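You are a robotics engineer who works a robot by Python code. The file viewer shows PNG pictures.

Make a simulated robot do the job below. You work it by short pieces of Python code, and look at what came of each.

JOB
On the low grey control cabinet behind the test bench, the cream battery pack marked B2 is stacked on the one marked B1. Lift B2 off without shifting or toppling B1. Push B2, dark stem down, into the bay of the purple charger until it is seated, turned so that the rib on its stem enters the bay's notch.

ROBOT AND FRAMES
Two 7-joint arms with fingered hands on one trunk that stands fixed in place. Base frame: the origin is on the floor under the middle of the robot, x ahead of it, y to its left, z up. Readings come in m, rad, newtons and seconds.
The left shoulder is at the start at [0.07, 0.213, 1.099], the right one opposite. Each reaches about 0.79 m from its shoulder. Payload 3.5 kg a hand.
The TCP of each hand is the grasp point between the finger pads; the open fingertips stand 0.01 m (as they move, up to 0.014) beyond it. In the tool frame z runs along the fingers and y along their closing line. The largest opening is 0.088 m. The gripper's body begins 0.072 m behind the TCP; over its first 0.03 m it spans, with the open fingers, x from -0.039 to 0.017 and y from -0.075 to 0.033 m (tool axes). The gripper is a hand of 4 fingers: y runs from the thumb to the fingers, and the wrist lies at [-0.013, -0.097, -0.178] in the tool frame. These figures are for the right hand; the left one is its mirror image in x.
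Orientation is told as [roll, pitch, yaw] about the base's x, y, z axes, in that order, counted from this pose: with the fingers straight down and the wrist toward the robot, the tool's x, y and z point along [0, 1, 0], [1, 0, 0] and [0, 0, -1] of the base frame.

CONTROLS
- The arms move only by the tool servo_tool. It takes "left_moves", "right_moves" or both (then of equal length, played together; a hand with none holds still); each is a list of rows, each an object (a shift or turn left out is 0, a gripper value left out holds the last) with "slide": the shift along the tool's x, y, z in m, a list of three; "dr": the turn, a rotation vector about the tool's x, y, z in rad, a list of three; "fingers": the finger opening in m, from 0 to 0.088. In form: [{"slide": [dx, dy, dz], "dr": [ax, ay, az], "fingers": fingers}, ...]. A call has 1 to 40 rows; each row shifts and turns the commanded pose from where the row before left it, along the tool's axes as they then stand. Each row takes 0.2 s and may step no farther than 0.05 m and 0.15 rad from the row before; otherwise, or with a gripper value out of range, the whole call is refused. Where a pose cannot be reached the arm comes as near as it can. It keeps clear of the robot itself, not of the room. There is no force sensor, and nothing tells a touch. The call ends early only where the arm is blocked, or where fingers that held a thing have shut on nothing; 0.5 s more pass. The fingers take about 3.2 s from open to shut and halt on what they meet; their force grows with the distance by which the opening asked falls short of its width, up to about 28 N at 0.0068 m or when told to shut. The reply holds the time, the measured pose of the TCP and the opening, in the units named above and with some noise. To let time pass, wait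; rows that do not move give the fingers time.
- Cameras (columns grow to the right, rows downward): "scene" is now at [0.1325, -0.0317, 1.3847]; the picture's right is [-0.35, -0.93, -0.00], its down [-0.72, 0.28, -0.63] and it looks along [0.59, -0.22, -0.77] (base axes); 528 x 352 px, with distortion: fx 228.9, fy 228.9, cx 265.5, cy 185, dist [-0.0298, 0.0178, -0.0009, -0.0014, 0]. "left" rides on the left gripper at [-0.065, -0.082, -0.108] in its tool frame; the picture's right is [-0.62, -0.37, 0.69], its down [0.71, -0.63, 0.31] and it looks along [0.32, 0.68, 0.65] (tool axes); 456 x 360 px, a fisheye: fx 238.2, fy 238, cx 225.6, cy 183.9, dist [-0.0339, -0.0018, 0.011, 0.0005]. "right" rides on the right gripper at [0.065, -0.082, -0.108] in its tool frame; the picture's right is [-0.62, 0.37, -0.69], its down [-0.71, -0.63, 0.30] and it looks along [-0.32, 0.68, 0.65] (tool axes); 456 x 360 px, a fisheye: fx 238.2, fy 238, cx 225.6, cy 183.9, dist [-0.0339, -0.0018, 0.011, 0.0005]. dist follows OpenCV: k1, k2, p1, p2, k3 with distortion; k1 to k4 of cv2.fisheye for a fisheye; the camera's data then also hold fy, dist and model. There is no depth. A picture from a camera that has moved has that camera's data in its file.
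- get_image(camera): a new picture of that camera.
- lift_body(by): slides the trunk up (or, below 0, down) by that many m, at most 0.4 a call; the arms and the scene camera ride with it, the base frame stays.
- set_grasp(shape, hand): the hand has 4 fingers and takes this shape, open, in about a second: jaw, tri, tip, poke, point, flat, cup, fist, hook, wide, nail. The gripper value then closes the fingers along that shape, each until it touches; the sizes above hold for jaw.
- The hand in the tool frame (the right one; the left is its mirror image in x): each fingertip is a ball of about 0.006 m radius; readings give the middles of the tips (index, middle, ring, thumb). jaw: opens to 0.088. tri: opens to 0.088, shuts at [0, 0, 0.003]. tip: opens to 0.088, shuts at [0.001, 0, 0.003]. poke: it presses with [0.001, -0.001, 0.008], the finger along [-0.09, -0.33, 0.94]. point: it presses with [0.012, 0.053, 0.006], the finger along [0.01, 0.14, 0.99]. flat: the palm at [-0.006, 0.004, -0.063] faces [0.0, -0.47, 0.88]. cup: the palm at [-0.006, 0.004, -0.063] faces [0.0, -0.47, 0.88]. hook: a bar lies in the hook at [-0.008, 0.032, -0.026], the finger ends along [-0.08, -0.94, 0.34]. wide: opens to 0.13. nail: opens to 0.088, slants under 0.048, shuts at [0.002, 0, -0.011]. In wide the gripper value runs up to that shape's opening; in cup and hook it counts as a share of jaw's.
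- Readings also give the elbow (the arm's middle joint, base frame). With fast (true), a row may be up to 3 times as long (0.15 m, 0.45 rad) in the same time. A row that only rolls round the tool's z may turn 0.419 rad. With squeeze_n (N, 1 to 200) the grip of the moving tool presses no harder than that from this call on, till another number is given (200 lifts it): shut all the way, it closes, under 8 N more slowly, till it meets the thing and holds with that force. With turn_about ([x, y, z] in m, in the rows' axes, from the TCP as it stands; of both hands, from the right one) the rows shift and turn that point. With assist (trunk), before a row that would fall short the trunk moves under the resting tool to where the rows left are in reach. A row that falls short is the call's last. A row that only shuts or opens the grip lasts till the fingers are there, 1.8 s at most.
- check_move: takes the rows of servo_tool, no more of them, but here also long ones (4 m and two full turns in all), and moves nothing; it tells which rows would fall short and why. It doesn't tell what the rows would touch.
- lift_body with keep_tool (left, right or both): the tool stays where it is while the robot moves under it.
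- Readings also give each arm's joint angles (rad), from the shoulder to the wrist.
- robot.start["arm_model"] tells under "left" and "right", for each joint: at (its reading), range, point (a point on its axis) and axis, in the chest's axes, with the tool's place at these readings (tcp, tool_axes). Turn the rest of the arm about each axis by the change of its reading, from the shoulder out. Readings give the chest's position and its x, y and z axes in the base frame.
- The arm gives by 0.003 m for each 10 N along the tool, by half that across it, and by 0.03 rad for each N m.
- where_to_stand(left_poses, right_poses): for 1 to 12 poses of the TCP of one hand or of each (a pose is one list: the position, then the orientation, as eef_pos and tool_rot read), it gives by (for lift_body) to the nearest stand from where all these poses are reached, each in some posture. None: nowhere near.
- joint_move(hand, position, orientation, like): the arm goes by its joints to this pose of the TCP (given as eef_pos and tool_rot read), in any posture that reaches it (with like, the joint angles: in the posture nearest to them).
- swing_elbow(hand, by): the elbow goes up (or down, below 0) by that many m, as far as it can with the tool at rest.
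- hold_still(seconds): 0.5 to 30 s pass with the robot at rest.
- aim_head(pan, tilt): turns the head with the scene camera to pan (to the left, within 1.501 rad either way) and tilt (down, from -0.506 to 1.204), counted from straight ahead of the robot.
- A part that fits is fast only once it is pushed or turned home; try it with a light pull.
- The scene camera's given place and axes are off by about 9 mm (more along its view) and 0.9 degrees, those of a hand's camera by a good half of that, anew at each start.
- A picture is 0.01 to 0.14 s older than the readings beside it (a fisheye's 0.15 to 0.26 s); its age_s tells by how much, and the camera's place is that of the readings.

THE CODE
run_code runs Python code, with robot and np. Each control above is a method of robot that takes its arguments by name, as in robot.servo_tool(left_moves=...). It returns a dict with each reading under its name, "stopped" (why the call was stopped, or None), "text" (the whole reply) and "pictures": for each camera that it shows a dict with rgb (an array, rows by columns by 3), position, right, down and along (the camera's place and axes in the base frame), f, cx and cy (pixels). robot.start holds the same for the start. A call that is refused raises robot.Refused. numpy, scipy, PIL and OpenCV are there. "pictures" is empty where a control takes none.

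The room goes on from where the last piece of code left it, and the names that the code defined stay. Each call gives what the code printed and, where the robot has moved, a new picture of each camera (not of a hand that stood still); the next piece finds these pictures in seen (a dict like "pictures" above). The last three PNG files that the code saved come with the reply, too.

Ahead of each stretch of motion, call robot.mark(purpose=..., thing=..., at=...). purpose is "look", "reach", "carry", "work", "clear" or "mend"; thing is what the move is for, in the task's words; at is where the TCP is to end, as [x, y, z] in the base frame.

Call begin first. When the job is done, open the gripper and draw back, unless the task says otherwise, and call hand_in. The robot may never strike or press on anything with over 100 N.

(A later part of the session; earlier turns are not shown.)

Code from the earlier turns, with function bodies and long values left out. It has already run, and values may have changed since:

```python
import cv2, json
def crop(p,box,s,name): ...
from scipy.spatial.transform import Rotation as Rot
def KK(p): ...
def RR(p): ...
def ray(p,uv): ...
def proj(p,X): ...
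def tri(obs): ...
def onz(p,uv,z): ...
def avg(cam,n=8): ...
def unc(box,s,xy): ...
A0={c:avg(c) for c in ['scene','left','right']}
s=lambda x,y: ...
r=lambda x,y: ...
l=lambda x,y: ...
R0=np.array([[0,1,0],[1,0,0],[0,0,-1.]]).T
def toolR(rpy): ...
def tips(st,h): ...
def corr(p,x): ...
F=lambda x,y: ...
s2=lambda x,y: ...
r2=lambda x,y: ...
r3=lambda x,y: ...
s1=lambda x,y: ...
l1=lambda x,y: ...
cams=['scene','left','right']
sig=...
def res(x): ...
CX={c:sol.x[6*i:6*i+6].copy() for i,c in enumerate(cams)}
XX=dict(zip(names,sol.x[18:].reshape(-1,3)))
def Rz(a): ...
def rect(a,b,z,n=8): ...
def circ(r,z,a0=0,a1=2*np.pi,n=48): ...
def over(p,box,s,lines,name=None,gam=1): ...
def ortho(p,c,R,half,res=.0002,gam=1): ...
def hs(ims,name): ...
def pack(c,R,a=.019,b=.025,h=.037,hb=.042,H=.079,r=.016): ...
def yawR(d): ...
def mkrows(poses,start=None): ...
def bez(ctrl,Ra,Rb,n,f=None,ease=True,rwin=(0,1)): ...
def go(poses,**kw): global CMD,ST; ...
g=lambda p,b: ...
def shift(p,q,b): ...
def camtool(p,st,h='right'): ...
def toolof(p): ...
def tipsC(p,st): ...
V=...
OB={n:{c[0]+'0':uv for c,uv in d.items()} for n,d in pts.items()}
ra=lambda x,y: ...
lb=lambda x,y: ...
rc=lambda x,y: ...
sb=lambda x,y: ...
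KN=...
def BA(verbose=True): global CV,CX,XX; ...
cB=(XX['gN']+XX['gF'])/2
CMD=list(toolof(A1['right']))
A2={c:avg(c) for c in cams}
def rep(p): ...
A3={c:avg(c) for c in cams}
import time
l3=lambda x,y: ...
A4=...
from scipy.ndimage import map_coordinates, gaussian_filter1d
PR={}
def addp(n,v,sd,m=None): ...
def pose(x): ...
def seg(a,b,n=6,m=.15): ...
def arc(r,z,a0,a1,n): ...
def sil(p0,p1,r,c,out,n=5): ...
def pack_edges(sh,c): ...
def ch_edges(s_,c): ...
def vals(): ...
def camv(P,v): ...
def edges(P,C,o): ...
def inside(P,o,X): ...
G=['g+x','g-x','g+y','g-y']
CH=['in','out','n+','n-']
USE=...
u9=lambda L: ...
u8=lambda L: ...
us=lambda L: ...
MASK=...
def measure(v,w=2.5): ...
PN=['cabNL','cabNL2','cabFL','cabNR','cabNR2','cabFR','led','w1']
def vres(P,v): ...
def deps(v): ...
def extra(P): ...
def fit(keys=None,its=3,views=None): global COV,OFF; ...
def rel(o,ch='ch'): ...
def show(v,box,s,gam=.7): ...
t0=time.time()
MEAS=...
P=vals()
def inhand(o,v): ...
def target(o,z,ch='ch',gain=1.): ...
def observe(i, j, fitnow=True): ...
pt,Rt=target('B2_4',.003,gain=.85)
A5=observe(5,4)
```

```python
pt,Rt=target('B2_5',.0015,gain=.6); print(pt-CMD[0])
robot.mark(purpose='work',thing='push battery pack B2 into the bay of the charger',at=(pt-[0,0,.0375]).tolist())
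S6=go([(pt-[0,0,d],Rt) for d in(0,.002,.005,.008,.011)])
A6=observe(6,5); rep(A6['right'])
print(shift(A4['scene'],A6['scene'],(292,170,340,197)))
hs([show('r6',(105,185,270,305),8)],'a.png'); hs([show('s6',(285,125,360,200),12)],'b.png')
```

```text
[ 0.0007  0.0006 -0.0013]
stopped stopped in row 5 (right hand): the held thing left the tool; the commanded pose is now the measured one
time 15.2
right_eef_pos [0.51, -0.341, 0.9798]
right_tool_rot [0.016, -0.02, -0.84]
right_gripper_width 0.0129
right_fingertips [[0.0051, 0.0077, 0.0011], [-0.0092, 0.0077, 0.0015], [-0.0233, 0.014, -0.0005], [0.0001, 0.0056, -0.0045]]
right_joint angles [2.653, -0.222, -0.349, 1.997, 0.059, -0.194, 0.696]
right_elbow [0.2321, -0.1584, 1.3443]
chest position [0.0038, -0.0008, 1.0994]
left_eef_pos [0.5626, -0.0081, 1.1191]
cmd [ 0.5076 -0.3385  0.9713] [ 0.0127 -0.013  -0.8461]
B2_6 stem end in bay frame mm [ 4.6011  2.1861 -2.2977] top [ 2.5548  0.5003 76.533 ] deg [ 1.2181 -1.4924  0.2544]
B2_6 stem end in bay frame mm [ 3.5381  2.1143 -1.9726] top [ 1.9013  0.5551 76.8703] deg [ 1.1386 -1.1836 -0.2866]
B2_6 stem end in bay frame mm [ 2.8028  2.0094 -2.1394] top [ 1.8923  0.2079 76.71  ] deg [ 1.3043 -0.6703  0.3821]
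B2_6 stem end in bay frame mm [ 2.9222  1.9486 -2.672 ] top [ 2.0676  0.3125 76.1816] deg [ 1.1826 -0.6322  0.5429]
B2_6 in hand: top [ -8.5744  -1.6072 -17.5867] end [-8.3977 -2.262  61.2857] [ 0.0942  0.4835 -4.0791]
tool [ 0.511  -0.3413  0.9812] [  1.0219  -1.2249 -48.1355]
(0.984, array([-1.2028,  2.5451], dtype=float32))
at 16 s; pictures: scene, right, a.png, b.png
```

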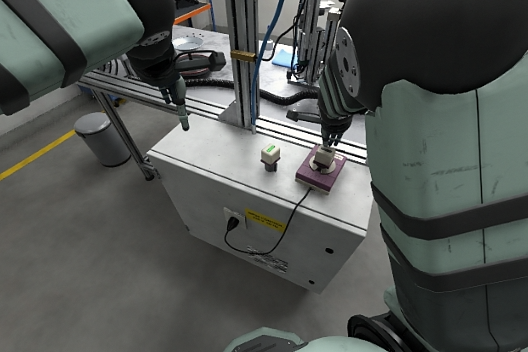

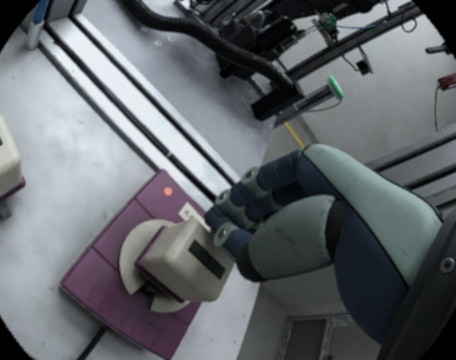

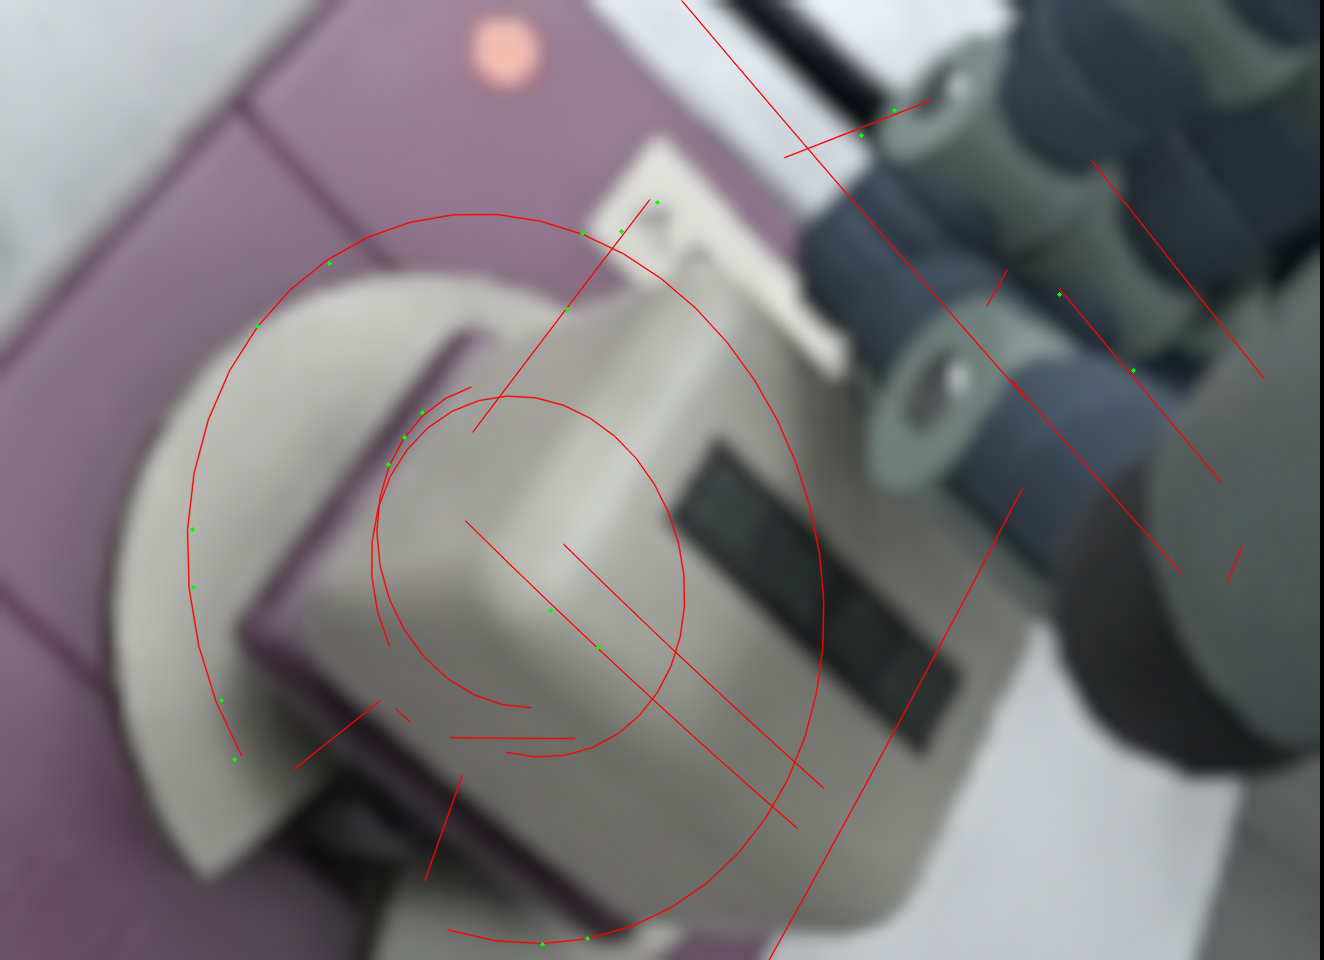

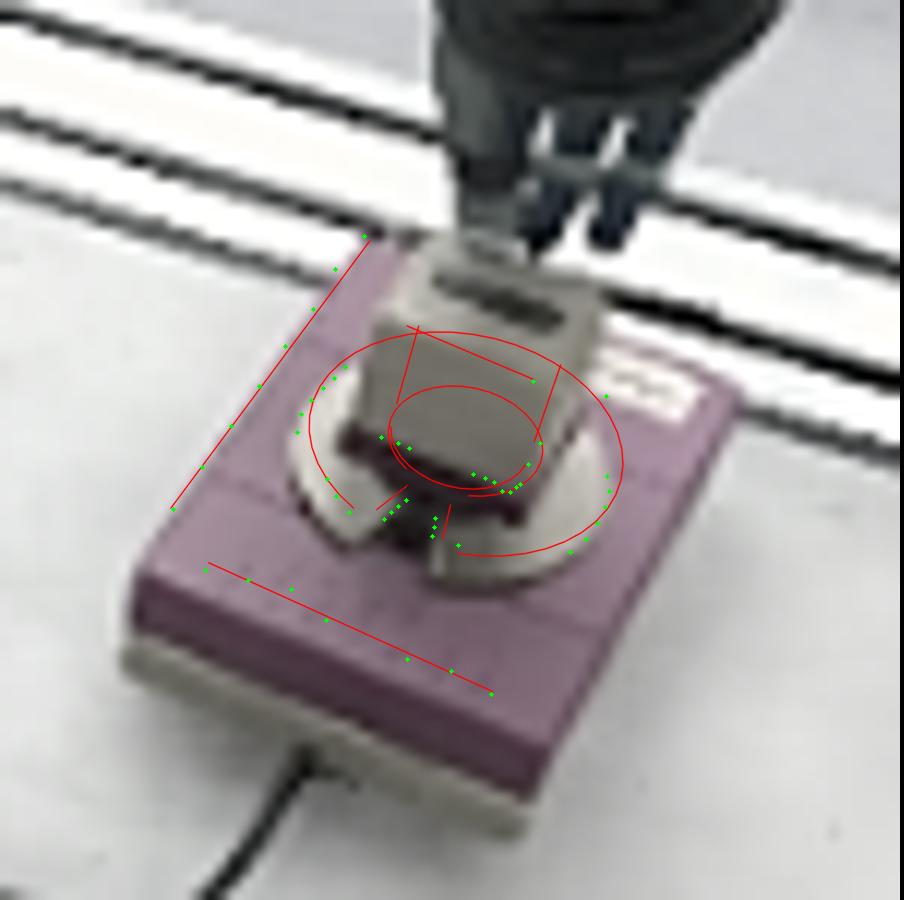

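```python
print(S6['text'])
P=vals(); tc,Rc=pose(P['ch'])
PR['r6'][0][:]=0; PR['s6'][0][:]=P['s4']; PR['s6'][1][:]=P['s4']; PR['s6'][2][:]=[.0001]*3+[.0003]*3
P=vals(); C=camv(P,'r6'); q=lambda x,y:unc((105,185),8,(x,y))
led=onz(C,q(506,52),P['p_led'][2]); cn=onz(C,q(207,885),tc[2])
cn0=tc+Rc@[-.0372*np.cos(.254),.0372*np.sin(.254),0]; d0=P['p_led']-cn0; d1=led-cn
dy=np.arctan2(d1[1],d1[0])-np.arctan2(d0[1],d0[0]); t2=cn+Rz(dy)@(tc-cn0); print(t2-tc,np.degrees(dy))
addp('ch6',[*t2,0,0,P['ch'][5]+dy],[.01,.01,.0003,1e-3,1e-3,.1])
gc,e=tri([(C,q(817,600)),(camv(P,'s6'),unc((285,125),12,(498,299)))]); print(gc,e)
addp('B2_6',[t2[0],t2[1],gc[2],0,0,P['ch'][5]+dy],[.01]*3+[.05]*3)
USE['r6']={'B2_6':G+['bx','by','tx','v--','t-y','v++'],'B1':['bx','v--','t-y'],'ch6':['out','n+','n-','y0','x1']}
USE['s6']={'B2_6':['tx','g+x','g-x'],'B1':USE['s4']['B1'],'ch6':['out','n+','n-','x0','y1']}
MASK['r6']=[np.array([q(*a) for a in[(780,240),(860,120),(1000,0),(1700,0),(1700,800),(1150,800),(1030,640),(850,480)]])]; MASK['s6']=[]
PR['B2_6'][0][:3]=onz(C,q(817,600),gc[2])
for w in(3,2,1.5,1.2,1.2):
    for v in('r6','s6'): MEAS[v]=measure(v,w if v[0]=='r' else 1.2)
    fit(['B2_6','ch6','r6','s6'],views=['r6','s6']); rel('B2_6','ch6')
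P=vals(); print(P['ch6'],P['ch6']-P['ch'],P['B2_6'],P['r6']); inhand('B2_6','r6')
hs([show('r6',(105,185,270,325),8)],'a.png'); hs([show('s6',(285,125,360,200),12)],'b.png'); over(A6['right'],(115,240,215,330),12,[],'c.png',gam=.5);
```

```text
time: 15.2
left_eef_pos: [0.5626, -0.0081, 1.1191]
left_tool_rot: [0.002, 0.003, 0.0]
left_gripper_width: 0.0877
left_shape: jaw
left_fingertips: [[-0.0047, 0.0486, 0.0019], [0.0094, 0.0494, 0.0028], [0.023, 0.0498, 0.0], [-0.0008, -0.0497, 0.0013]]
left_joint angles: [2.475, -0.052, 1.047, 1.213, 1.148, -0.424, -0.284]
left_elbow: [0.2619, 0.1722, 1.3191]
right_eef_pos: [0.51, -0.341, 0.9798]
right_tool_rot: [0.016, -0.02, -0.84]
right_gripper_width: 0.0129
right_shape: jaw
right_fingertips: [[0.0051, 0.0077, 0.0011], [-0.0092, 0.0077, 0.0015], [-0.0233, 0.014, -0.0005], [0.0001, 0.0056, -0.0045]]
right_joint angles: [2.653, -0.222, -0.349, 1.997, 0.059, -0.194, 0.696]
right_elbow: [0.2321, -0.1584, 1.3443]
right joints allow a turn about the tool's z of: [3.665, -2.443]
trunk travel left (down, up): [-0.662, 0.178]
chest position: [0.0038, -0.0008, 1.0994]
chest axes: [[1.0, 0.0, -0.0032], [0.0, 1.0, 0.0007], [0.0032, -0.0007, 1.0]]
head pan, tilt: [-0.363, 0.883]
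stopped in row 5 (right hand): the held thing left the tool; the commanded pose is now the measured one
[-0.0053  0.0076 -0.    ] 2.1677424939835452
[ 0.4959 -0.3374  0.972 ] [array([-0.2,  0.1]), array([ 0., -0.])]
B2_6 stem end in bay frame mm [  0.8568   0.2297 -27.0108] top [ 0.0062 -0.1068 51.8591] deg [ 0.2462 -0.6172 -0.1596]
B2_6 stem end in bay frame mm [  1.2201   0.2349 -26.9577] top [-0.0283 -0.0802 51.907 ] deg [ 0.2321 -0.9061 -0.2024]
B2_6 stem end in bay frame mm [  1.2802   0.2395 -26.9493] top [-0.0281 -0.0931 51.9144] deg [ 0.2445 -0.9497 -0.1729]
B2_6 stem end in bay frame mm [  1.2461   0.2296 -26.9382] top [-0.032  -0.0872 51.926 ] deg [ 0.2324 -0.9279 -0.1432]
B2_6 stem end in bay frame mm [  1.273    0.2733 -26.9274] top [-0.0369 -0.0895 51.9362] deg [ 0.2673 -0.9505 -0.2251]
[ 0.4951 -0.3357  0.9211  0.     -0.0002 -0.8934] [-0.0058  0.0082  0.0002  0.     -0.0002  0.0272] [ 0.495  -0.3357  0.9731  0.0047 -0.0168 -0.8973] [-0.0008  0.0012  0.0005 -0.0002 -0.0004 -0.0005]
B2_6 in hand: top [ -7.8556 -14.2791   6.3786] end [ -8.9532 -14.5818  85.2456] [-0.8087  0.1736 -3.3007]
at 16 s; pictures: a.png, b.png, c.png
```

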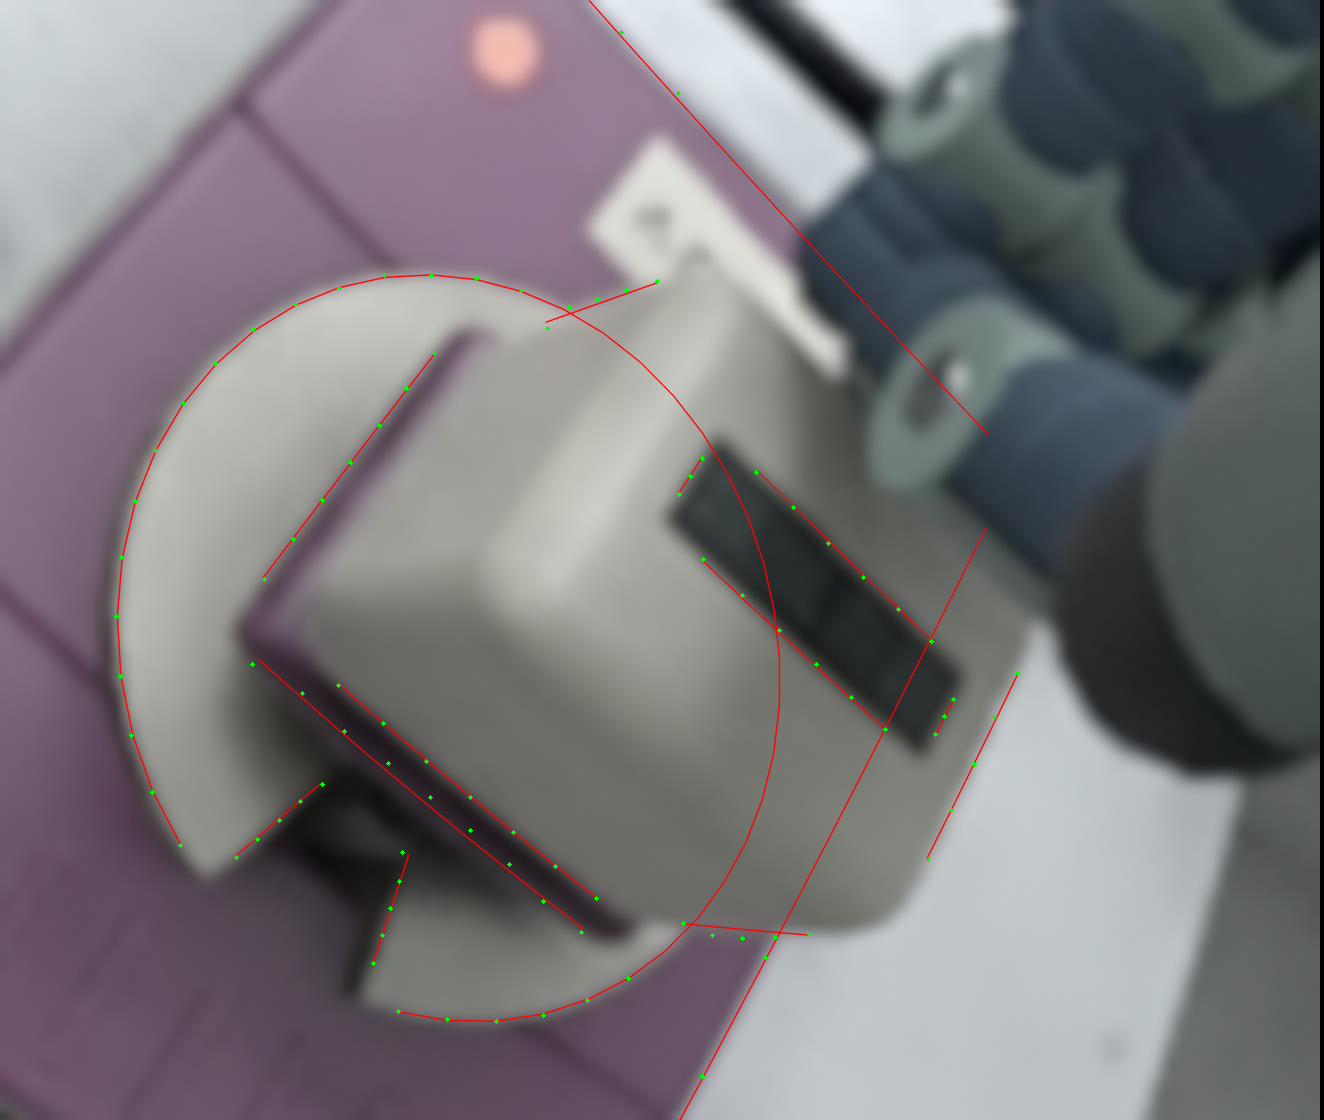

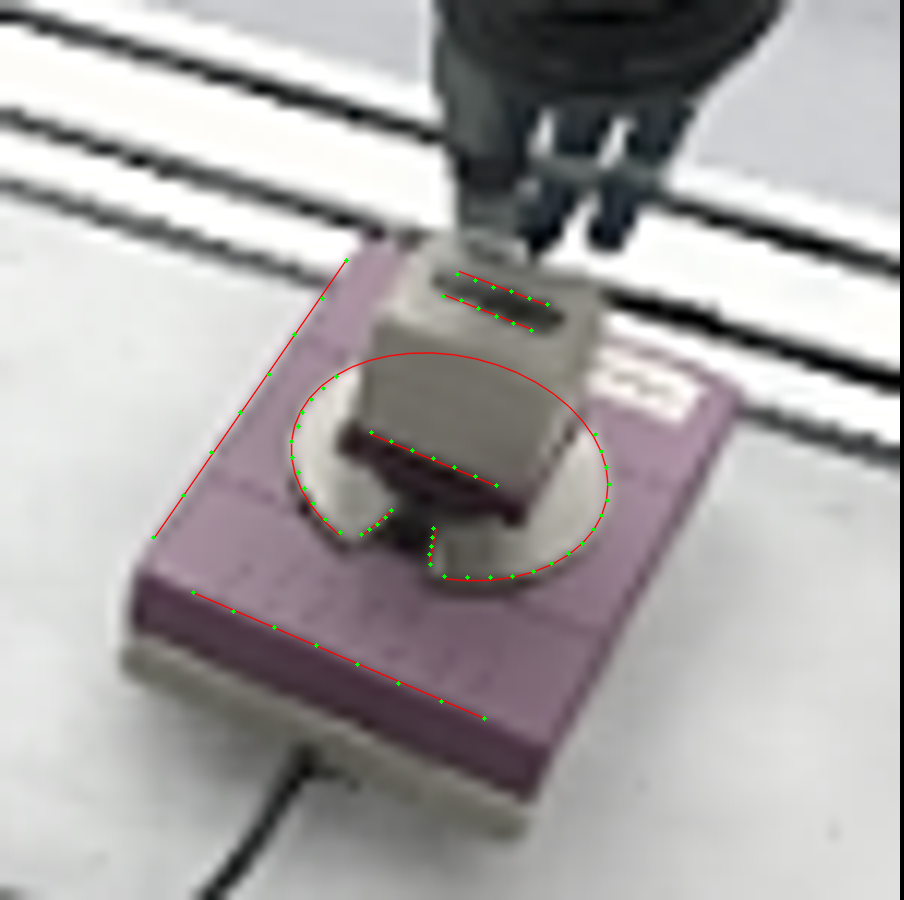

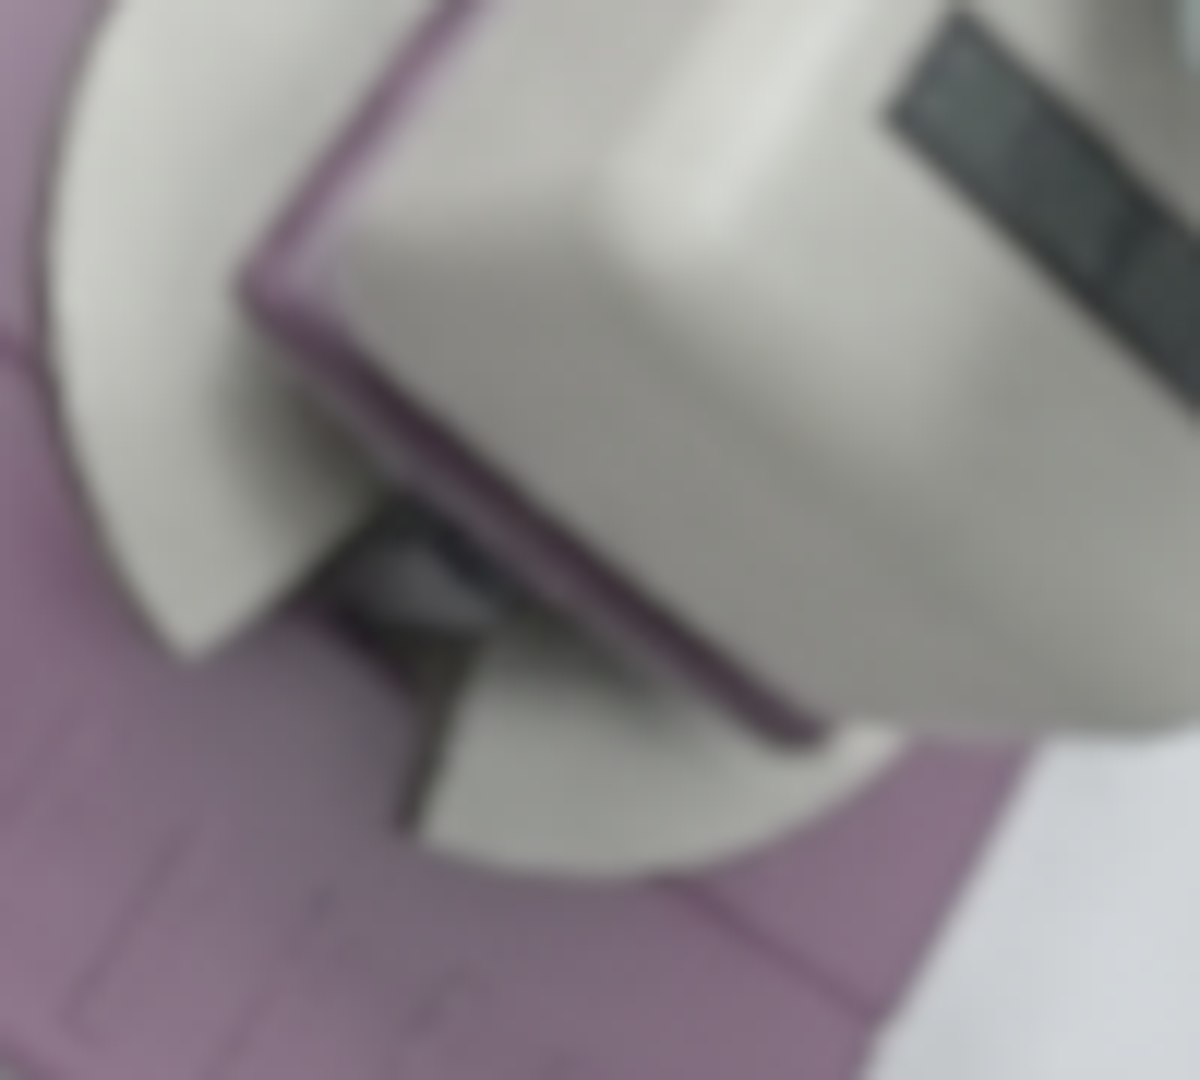

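```python
P=vals(); tc,Rc=pose(P['ch'])
ims=[]
for dz in(.024,.027,.030,.036):
    L=[tc+circ(.0183,-dz)@Rc.T]
    ims.append(over(camv(P,'r0'),(92,150,126,182),11,L,gam=.5))
hs(ims,'a.png')
ims=[]
for dz in(.027,.031):
    L=[tc+circ(.0183,-dz,-2.88,2.88)@Rc.T]
    ims.append(over(camv(P,'r4'),(128,222,178,290),13,L,gam=.6))
hs(ims,'b.png')
C=camv(P,'r0'); im=np.asarray(C['rgb']).mean(2); c=Rc.T@(C['position']-tc); th=np.arctan2(-c[1],-c[0])
D=np.arange(.015,.042,.001); pr=[]
for dz in D:
    uv=proj(C,tc+circ(.0183,-dz,th-.6,th+.6,30)@Rc.T); pr.append(map_coordinates(im,[uv[:,1],uv[:,0]],order=3).mean())
print(np.c_[D,pr,np.gradient(pr)])
```

```text
[[ 0.015  41.2582 -0.1511]
 [ 0.016  41.1071 -0.1493]
 [ 0.017  40.9596 -0.1018]
 [ 0.018  40.9035  0.0601]
 [ 0.019  41.0798  0.3883]
 [ 0.02   41.6802  0.9071]
 [ 0.021  42.8941  1.5775]
 [ 0.022  44.8352  2.3044]
 [ 0.023  47.5029  2.9765]
 [ 0.024  50.7882  3.5043]
 [ 0.025  54.5116  3.8399]
 [ 0.026  58.4679  3.9698]
 [ 0.027  62.4511  3.8986]
 [ 0.028  66.265   3.643 ]
 [ 0.029  69.7372  3.2384]
 [ 0.03   72.7418  2.742 ]
 [ 0.031  75.2211  2.2233]
 [ 0.032  77.1885  1.7406]
 [ 0.033  78.7023  1.3254]
 [ 0.034  79.8392  0.9871]
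 [ 0.035  80.6766  0.7236]
 [ 0.036  81.2863  0.5288]
 [ 0.037  81.7343  0.3972]
 [ 0.038  82.0807  0.3207]
 [ 0.039  82.3757  0.2871]
 [ 0.04   82.6548  0.281 ]
 [ 0.041  82.9377  0.2894]
 [ 0.042  83.2336  0.2959]]
at 16 s; pictures: a.png, b.png
```

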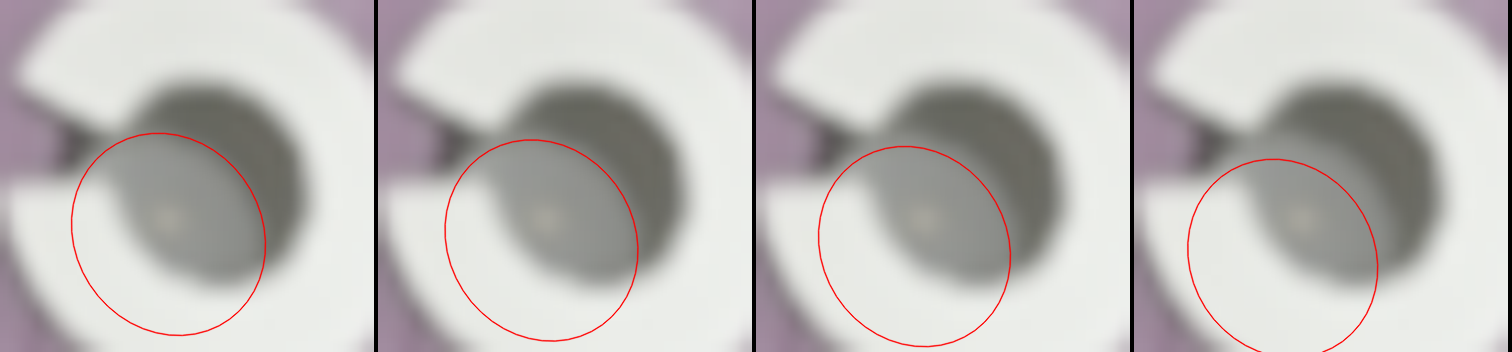

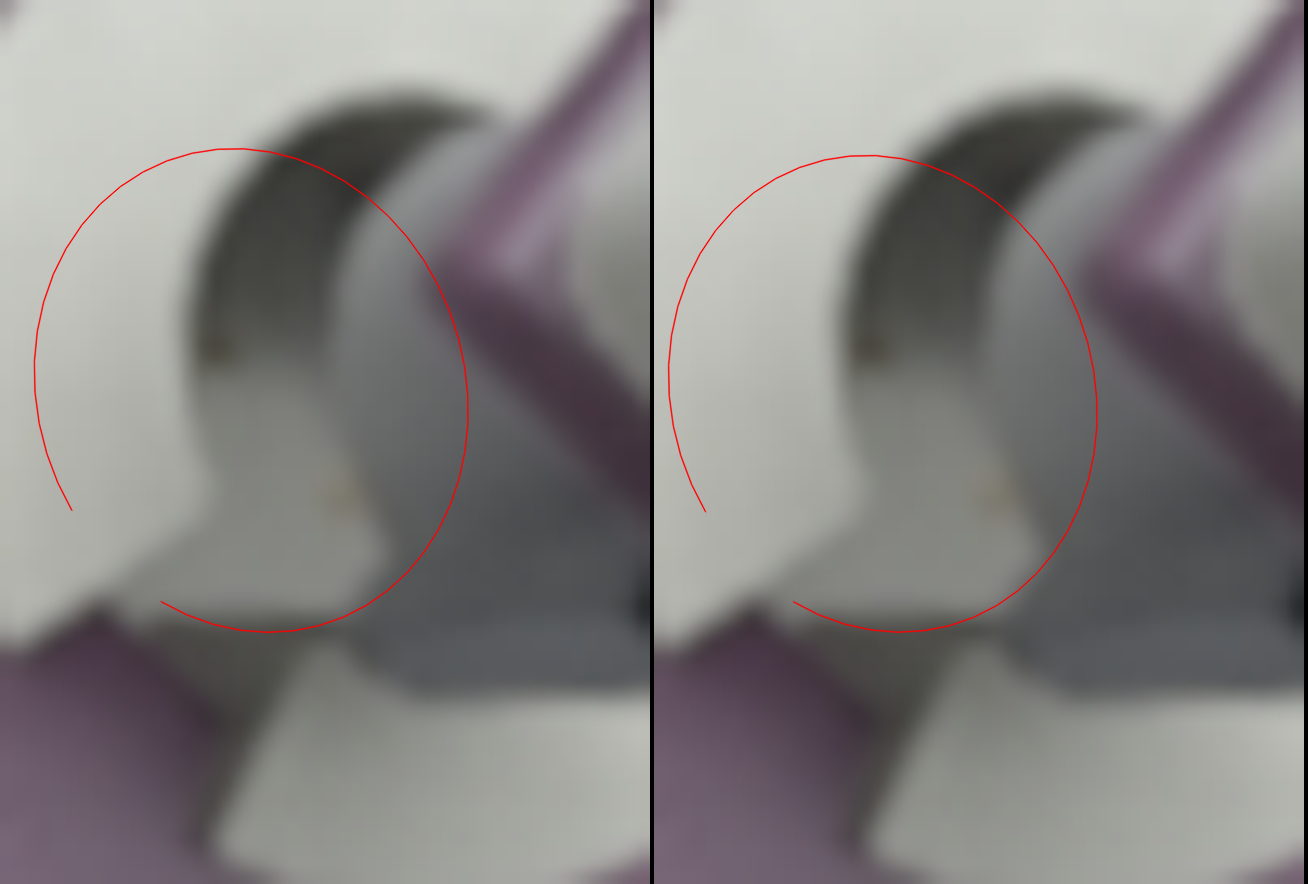

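```python
P=vals(); CMD=list(toolof(corr(V['r6'][1],P['r6']))); tb,Rb=pose(P['B2_6'])
Rg2=yawR(np.degrees(P['B2_6'][5])+3); pg2=tb+Rg2@[.007,0,.019]
robot.mark(purpose='mend',thing='grip battery pack B2 anew in the bay',at=pg2.tolist())
p0=CMD[0]; up=np.r_[pg2[:2],tb[2]+.021]
path=[(p0+[0,0,.005],CMD[1]),(p0+[0,0,.011],CMD[1])]+bez([p0+[0,0,.011],p0+[0,0,.016],up+[0,0,.004],up],CMD[1],Rg2,10,f=.058,ease=False)
S7a=go(path)
if S7a['stopped'] is None and S7a['right_gripper_width']>.054:
    S7=go(bez([up,pg2],Rg2,Rg2,5,f=.058))
def observe2(i,j,chj,w0=3):
    A={c:avg(c) for c in ['scene','right']}; P=vals(); o='B2_%d'%i; ch='ch%d'%i; rv,sv='r%d'%i,'s%d'%i
    V[rv]=('right',A['right']); V[sv]=('scene',A['scene'])
    addp(rv,np.zeros(6),[.001]*3+[.0012]*3); addp(sv,P['s4'],[.0002]*3+[.0003]*3)
    addp(o,P['B2_%d'%j],[.003]*3+[.02]*3); addp(ch,P[chj],[.003]*3+[.003,.003,.05])
    USE[rv]={o:G+['bx','by','tx','v++','t+x'],ch:['out','n+','n-','y0','x1']}
    USE[sv]={o:['tx'],'B1':USE['s4']['B1'],ch:['out','n+','n-','x0','y1']}
    MASK[rv]=MASK['r4']+MASK['r2']; MASK[sv]=[]
    for w in(w0,2,1.5,1.2,1.2):
        for v in(rv,sv): MEAS[v]=measure(v,w if v[0]=='r' else 1.2)
        fit([o,ch,rv,sv],views=[rv,sv])
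    rel(o,ch); inhand(o,rv); print('charger',vals()[ch]); rep(A['right'])
    hs([show(rv,(105,175,290,330),7)],'a.png'); hs([show(sv,(285,125,360,200),12)],'b.png')
    return A
A7=observe2(7,6,'ch6')
```

```text
stopped None
time 18.4
right_eef_pos [0.4989, -0.3313, 0.9909]
right_tool_rot [-0.002, 0.001, -0.85]
right_gripper_width 0.0584
right_fingertips [[0.0058, 0.0348, 0.0031], [-0.0093, 0.0344, 0.0028], [-0.0228, 0.0356, -0.0002], [0.0002, -0.0356, 0.0029]]
right_joint angles [2.721, -0.201, -0.281, 2.014, 0.133, -0.262, 0.672]
right_elbow [0.2132, -0.1629, 1.3518]
chest position [0.0031, 0.0002, 1.0997]
left_eef_pos [0.5626, -0.008, 1.1193]
cmd [ 0.5002 -0.331   0.9941] [ 0.     0.    -0.845]
stopped None
time 19.7
right_eef_pos [0.4995, -0.3302, 0.9517]
right_tool_rot [-0.002, 0.001, -0.85]
right_gripper_width 0.0584
right_fingertips [[0.0058, 0.0348, 0.0031], [-0.0093, 0.0344, 0.0028], [-0.0228, 0.0356, -0.0002], [0.0002, -0.0356, 0.0029]]
right_joint angles [2.623, -0.188, -0.264, 2.04, 0.148, -0.145, 0.719]
right_elbow [0.2395, -0.1668, 1.3396]
chest position [0.0032, 0.0001, 1.0997]
left_eef_pos [0.5625, -0.0082, 1.1193]
cmd [ 0.5002 -0.331   0.9541] [ 0.     0.    -0.845]
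B2_7 stem end in bay frame mm [ -4.0206   0.6967 -24.5455] top [-0.8597 -0.2414 54.2608] deg [0.6853 2.2958 0.0958]
B2_7 in hand: top [ -7.4266   2.1443 -23.1618] end [-6.188  -0.6826 55.653 ] [ 0.7675  2.1071 -3.6437]
charger [ 0.495  -0.3348  0.9189  0.0007 -0.0008 -0.9121]
tool [ 0.4986 -0.3296  0.9512] [ -0.043    0.1339 -48.5261]
at 20 s; pictures: scene, right, a.png, b.png
```

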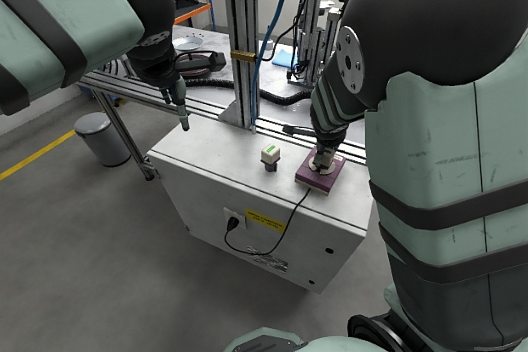

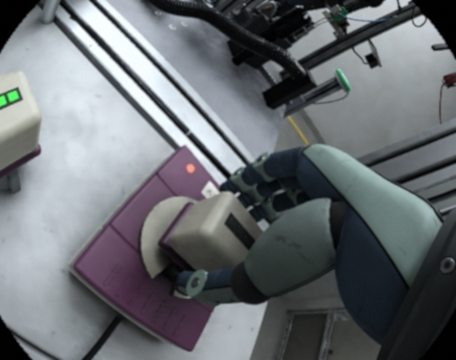

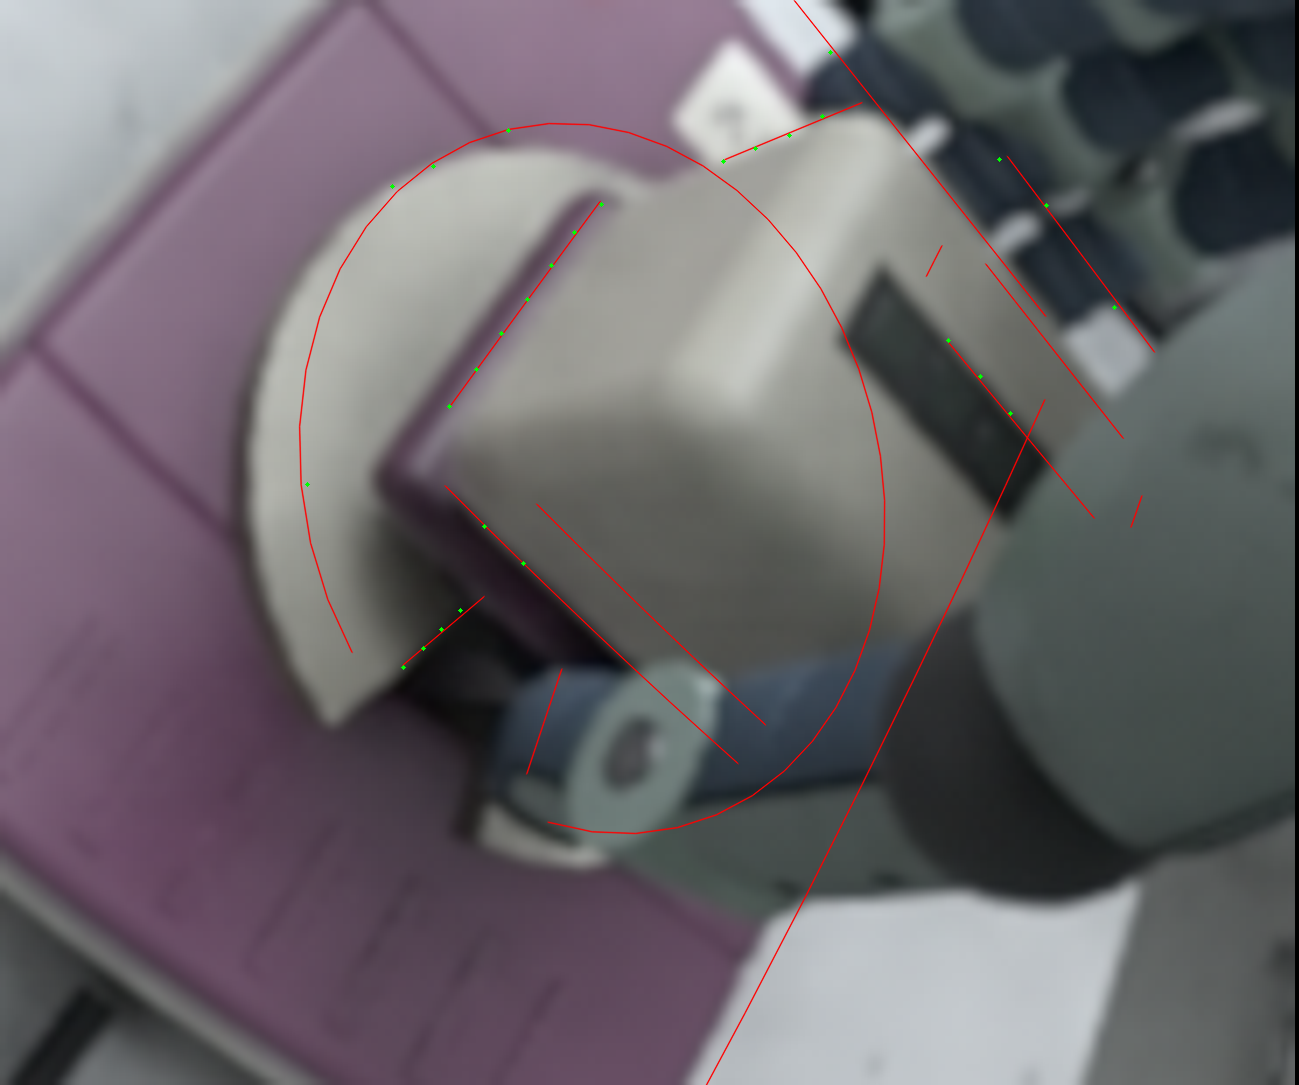

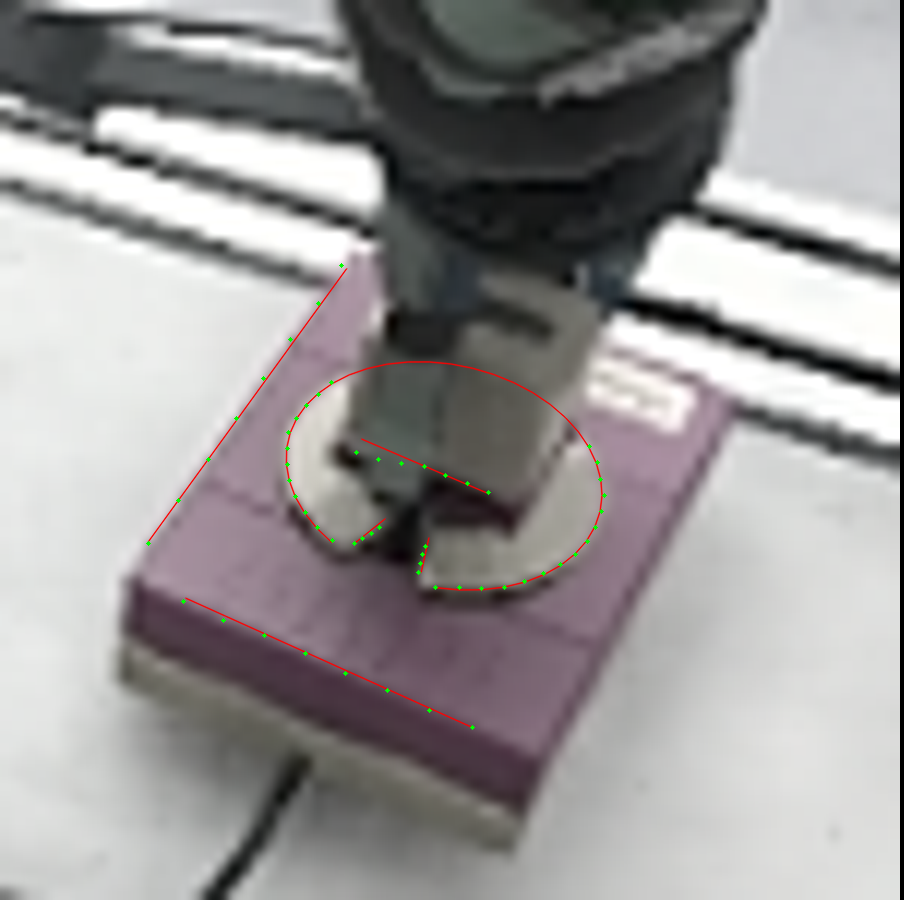

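```python
def refit(i,ledpx,cnpx,w0=3):
    o='B2_%d'%i; ch='ch%d'%i; rv,sv='r%d'%i,'s%d'%i
    PR[rv][0][:]=0; P=vals(); C=camv(P,rv)
    led=onz(C,ledpx,P['p_led'][2]); cn=onz(C,cnpx,tc[2]); d1=led-cn
    dy=np.arctan2(d1[1],d1[0])-np.arctan2(d0[1],d0[0]); t2=cn+Rz(dy)@(tc-cn0)
    addp(ch,[*t2,0,0,P['ch'][5]+dy],[.005,.005,.0005,.002,.002,.1]); addp(o,[t2[0],t2[1],t2[2]+.052,0,0,P['ch'][5]+dy],[.005]*3+[.03]*3)
    for w in(w0,2,1.5,1.2,1.2):
        for v in(rv,sv): MEAS[v]=measure(v,w if v[0]=='r' else 1.2)
        fit([o,ch,rv,sv],views=[rv,sv])
    rel(o,ch); inhand(o,rv); print('charger',vals()[ch],vals()[ch]-vals()['ch'])
    hs([show(rv,(105,150,290,330),6)],'a.png'); hs([show(sv,(285,125,360,200),12)],'b.png')
def ledpx(p):
    a=np.asarray(p['rgb'],float); m=(a[...,0]>190)&(a[...,0]-a[...,2]>60); m[:140]=0; m[:,230:]=0; y,x=np.nonzero(m); return np.array([x.mean(),y.mean()])
USE['s7']['B2_7']=['tx','g+x','g-x']; MASK['s7']=[np.array([unc((285,125),12,a) for a in[(335,500),(440,520),(485,290),(370,280)]])]
print(ledpx(A7['right']))
refit(7,ledpx(A7['right']),unc((105,175),7,(330,729)))
```

```text
[190.2115 168.0577]
B2_7 stem end in bay frame mm [  1.7009   0.2725 -27.846 ] top [ 0.8048 -0.5034 51.0203] deg [ 0.5571 -0.6566  0.573 ]
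B2_7 in hand: top [ -6.467   -0.6936 -17.5433] end [-5.6436  0.3213 61.3211] [ 0.6248 -0.7148 -2.1063]
charger [ 0.4937 -0.3333  0.9205  0.      0.0006 -0.8937] [-0.0072  0.0106 -0.0004  0.      0.0006  0.0269]
at 20 s; pictures: a.png, b.png
```

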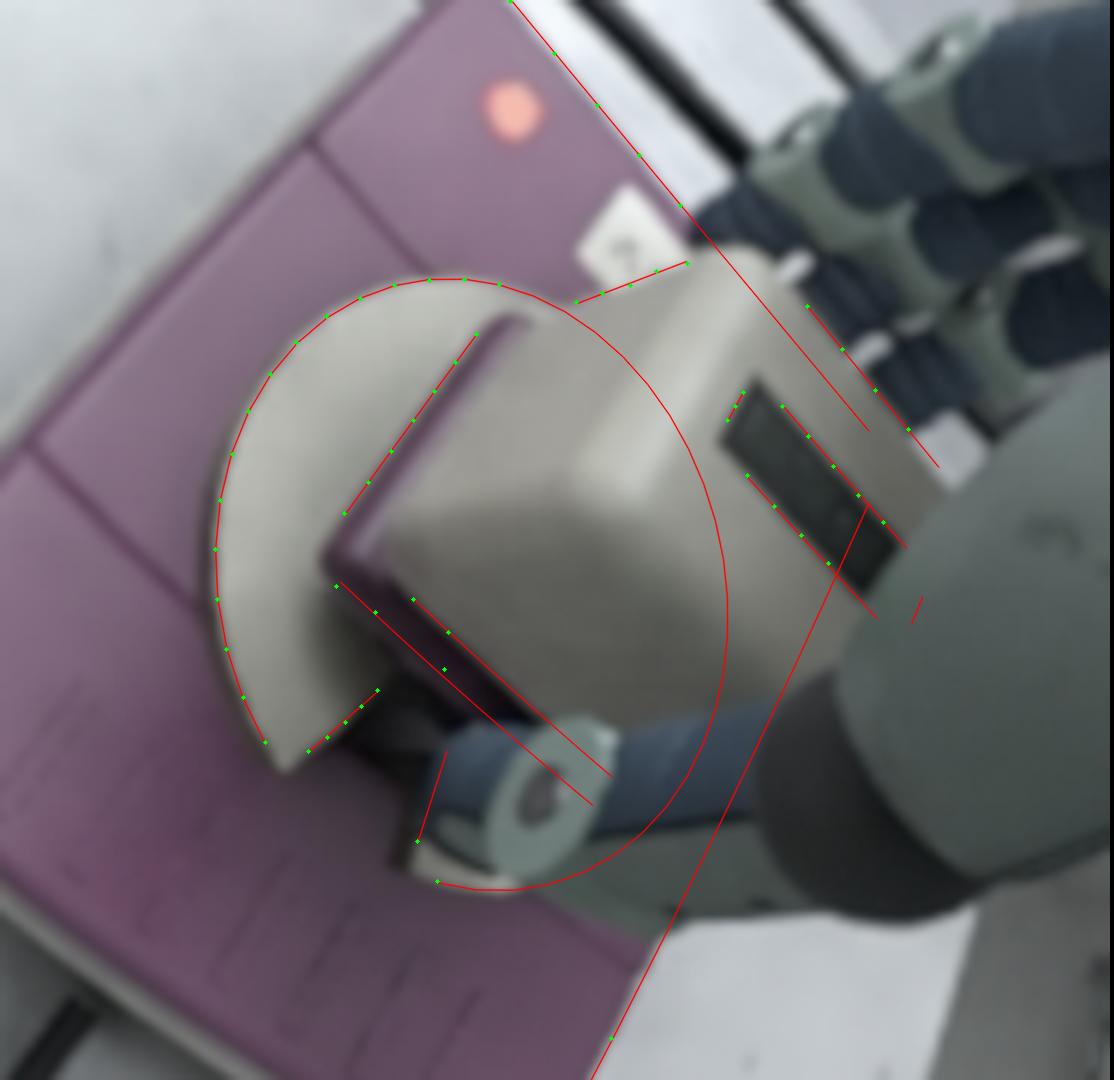

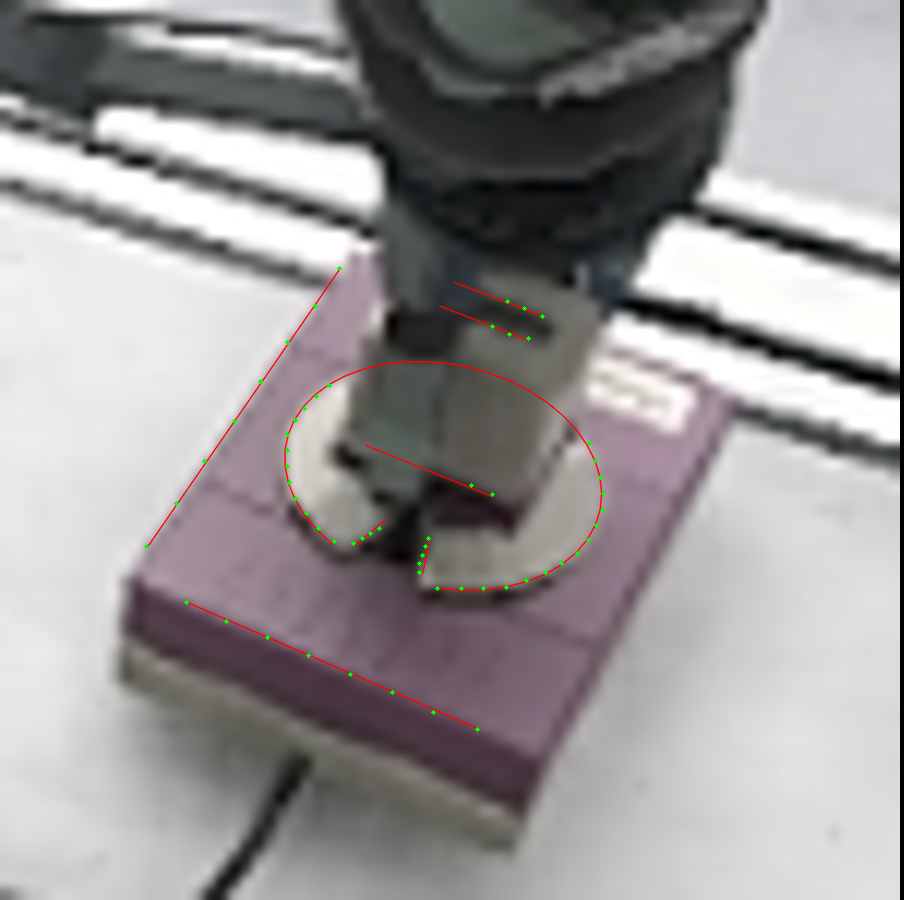

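```python
pb=CMD[0].copy(); Rb_=CMD[1].copy()
robot.mark(purpose='work',thing='press battery pack B2 home in the bay',at=(pb-[0,0,.005]).tolist())
S8=go([(pb,Rb_,0.)]+[(pb-[0,0,d],Rb_) for d in(.0015,.0035,.005)],squeeze_n=12)
A8=observe2(8,7,'ch7')
USE['s8']['B2_8']=['tx','g+x','g-x']; MASK['s8']=MASK['s7']
for w in(1.5,1.2):
    for v in('r8','s8'): MEAS[v]=measure(v,w if v[0]=='r' else 1.2)
    fit(['B2_8','ch8','r8','s8'],views=['r8','s8'])
rel('B2_8','ch8')
```

```text
stopped None
time 21.9
right_eef_pos [0.4995, -0.3307, 0.9512]
right_tool_rot [0.001, -0.002, -0.849]
right_gripper_width 0.0324
right_fingertips [[0.0051, 0.0194, 0.0033], [-0.0083, 0.0204, 0.003], [-0.0224, 0.019, 0.0003], [0.0002, -0.0251, 0.0026]]
right_joint angles [2.62, -0.187, -0.265, 2.04, 0.148, -0.136, 0.721]
right_elbow [0.2388, -0.1651, 1.3389]
chest position [0.0029, 0.0002, 1.0981]
left_eef_pos [0.5613, -0.0084, 1.1205]
cmd [ 0.5002 -0.331   0.9491] [ 0.     0.    -0.845]
B2_8 stem end in bay frame mm [  1.5943   0.447  -27.767 ] top [ 0.6366 -0.515  51.0966] deg [ 0.6897 -0.7048  0.7446]
B2_8 in hand: top [ -6.3537  -1.3217 -21.5093] end [-5.422  -0.6845 57.3579] [ 0.6929 -0.4386 -2.037 ]
charger [ 0.4934 -0.333   0.9211  0.0012  0.0006 -0.897 ]
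tool [ 0.4988 -0.331   0.9509] [  0.0646  -0.2339 -48.6176]
B2_8 stem end in bay frame mm [  1.5513   0.4323 -27.6718] top [ 0.5868 -0.4927 51.1921] deg [ 0.6636 -0.7085  0.6756]
at 22 s; pictures: scene, right, a.png, b.png
```

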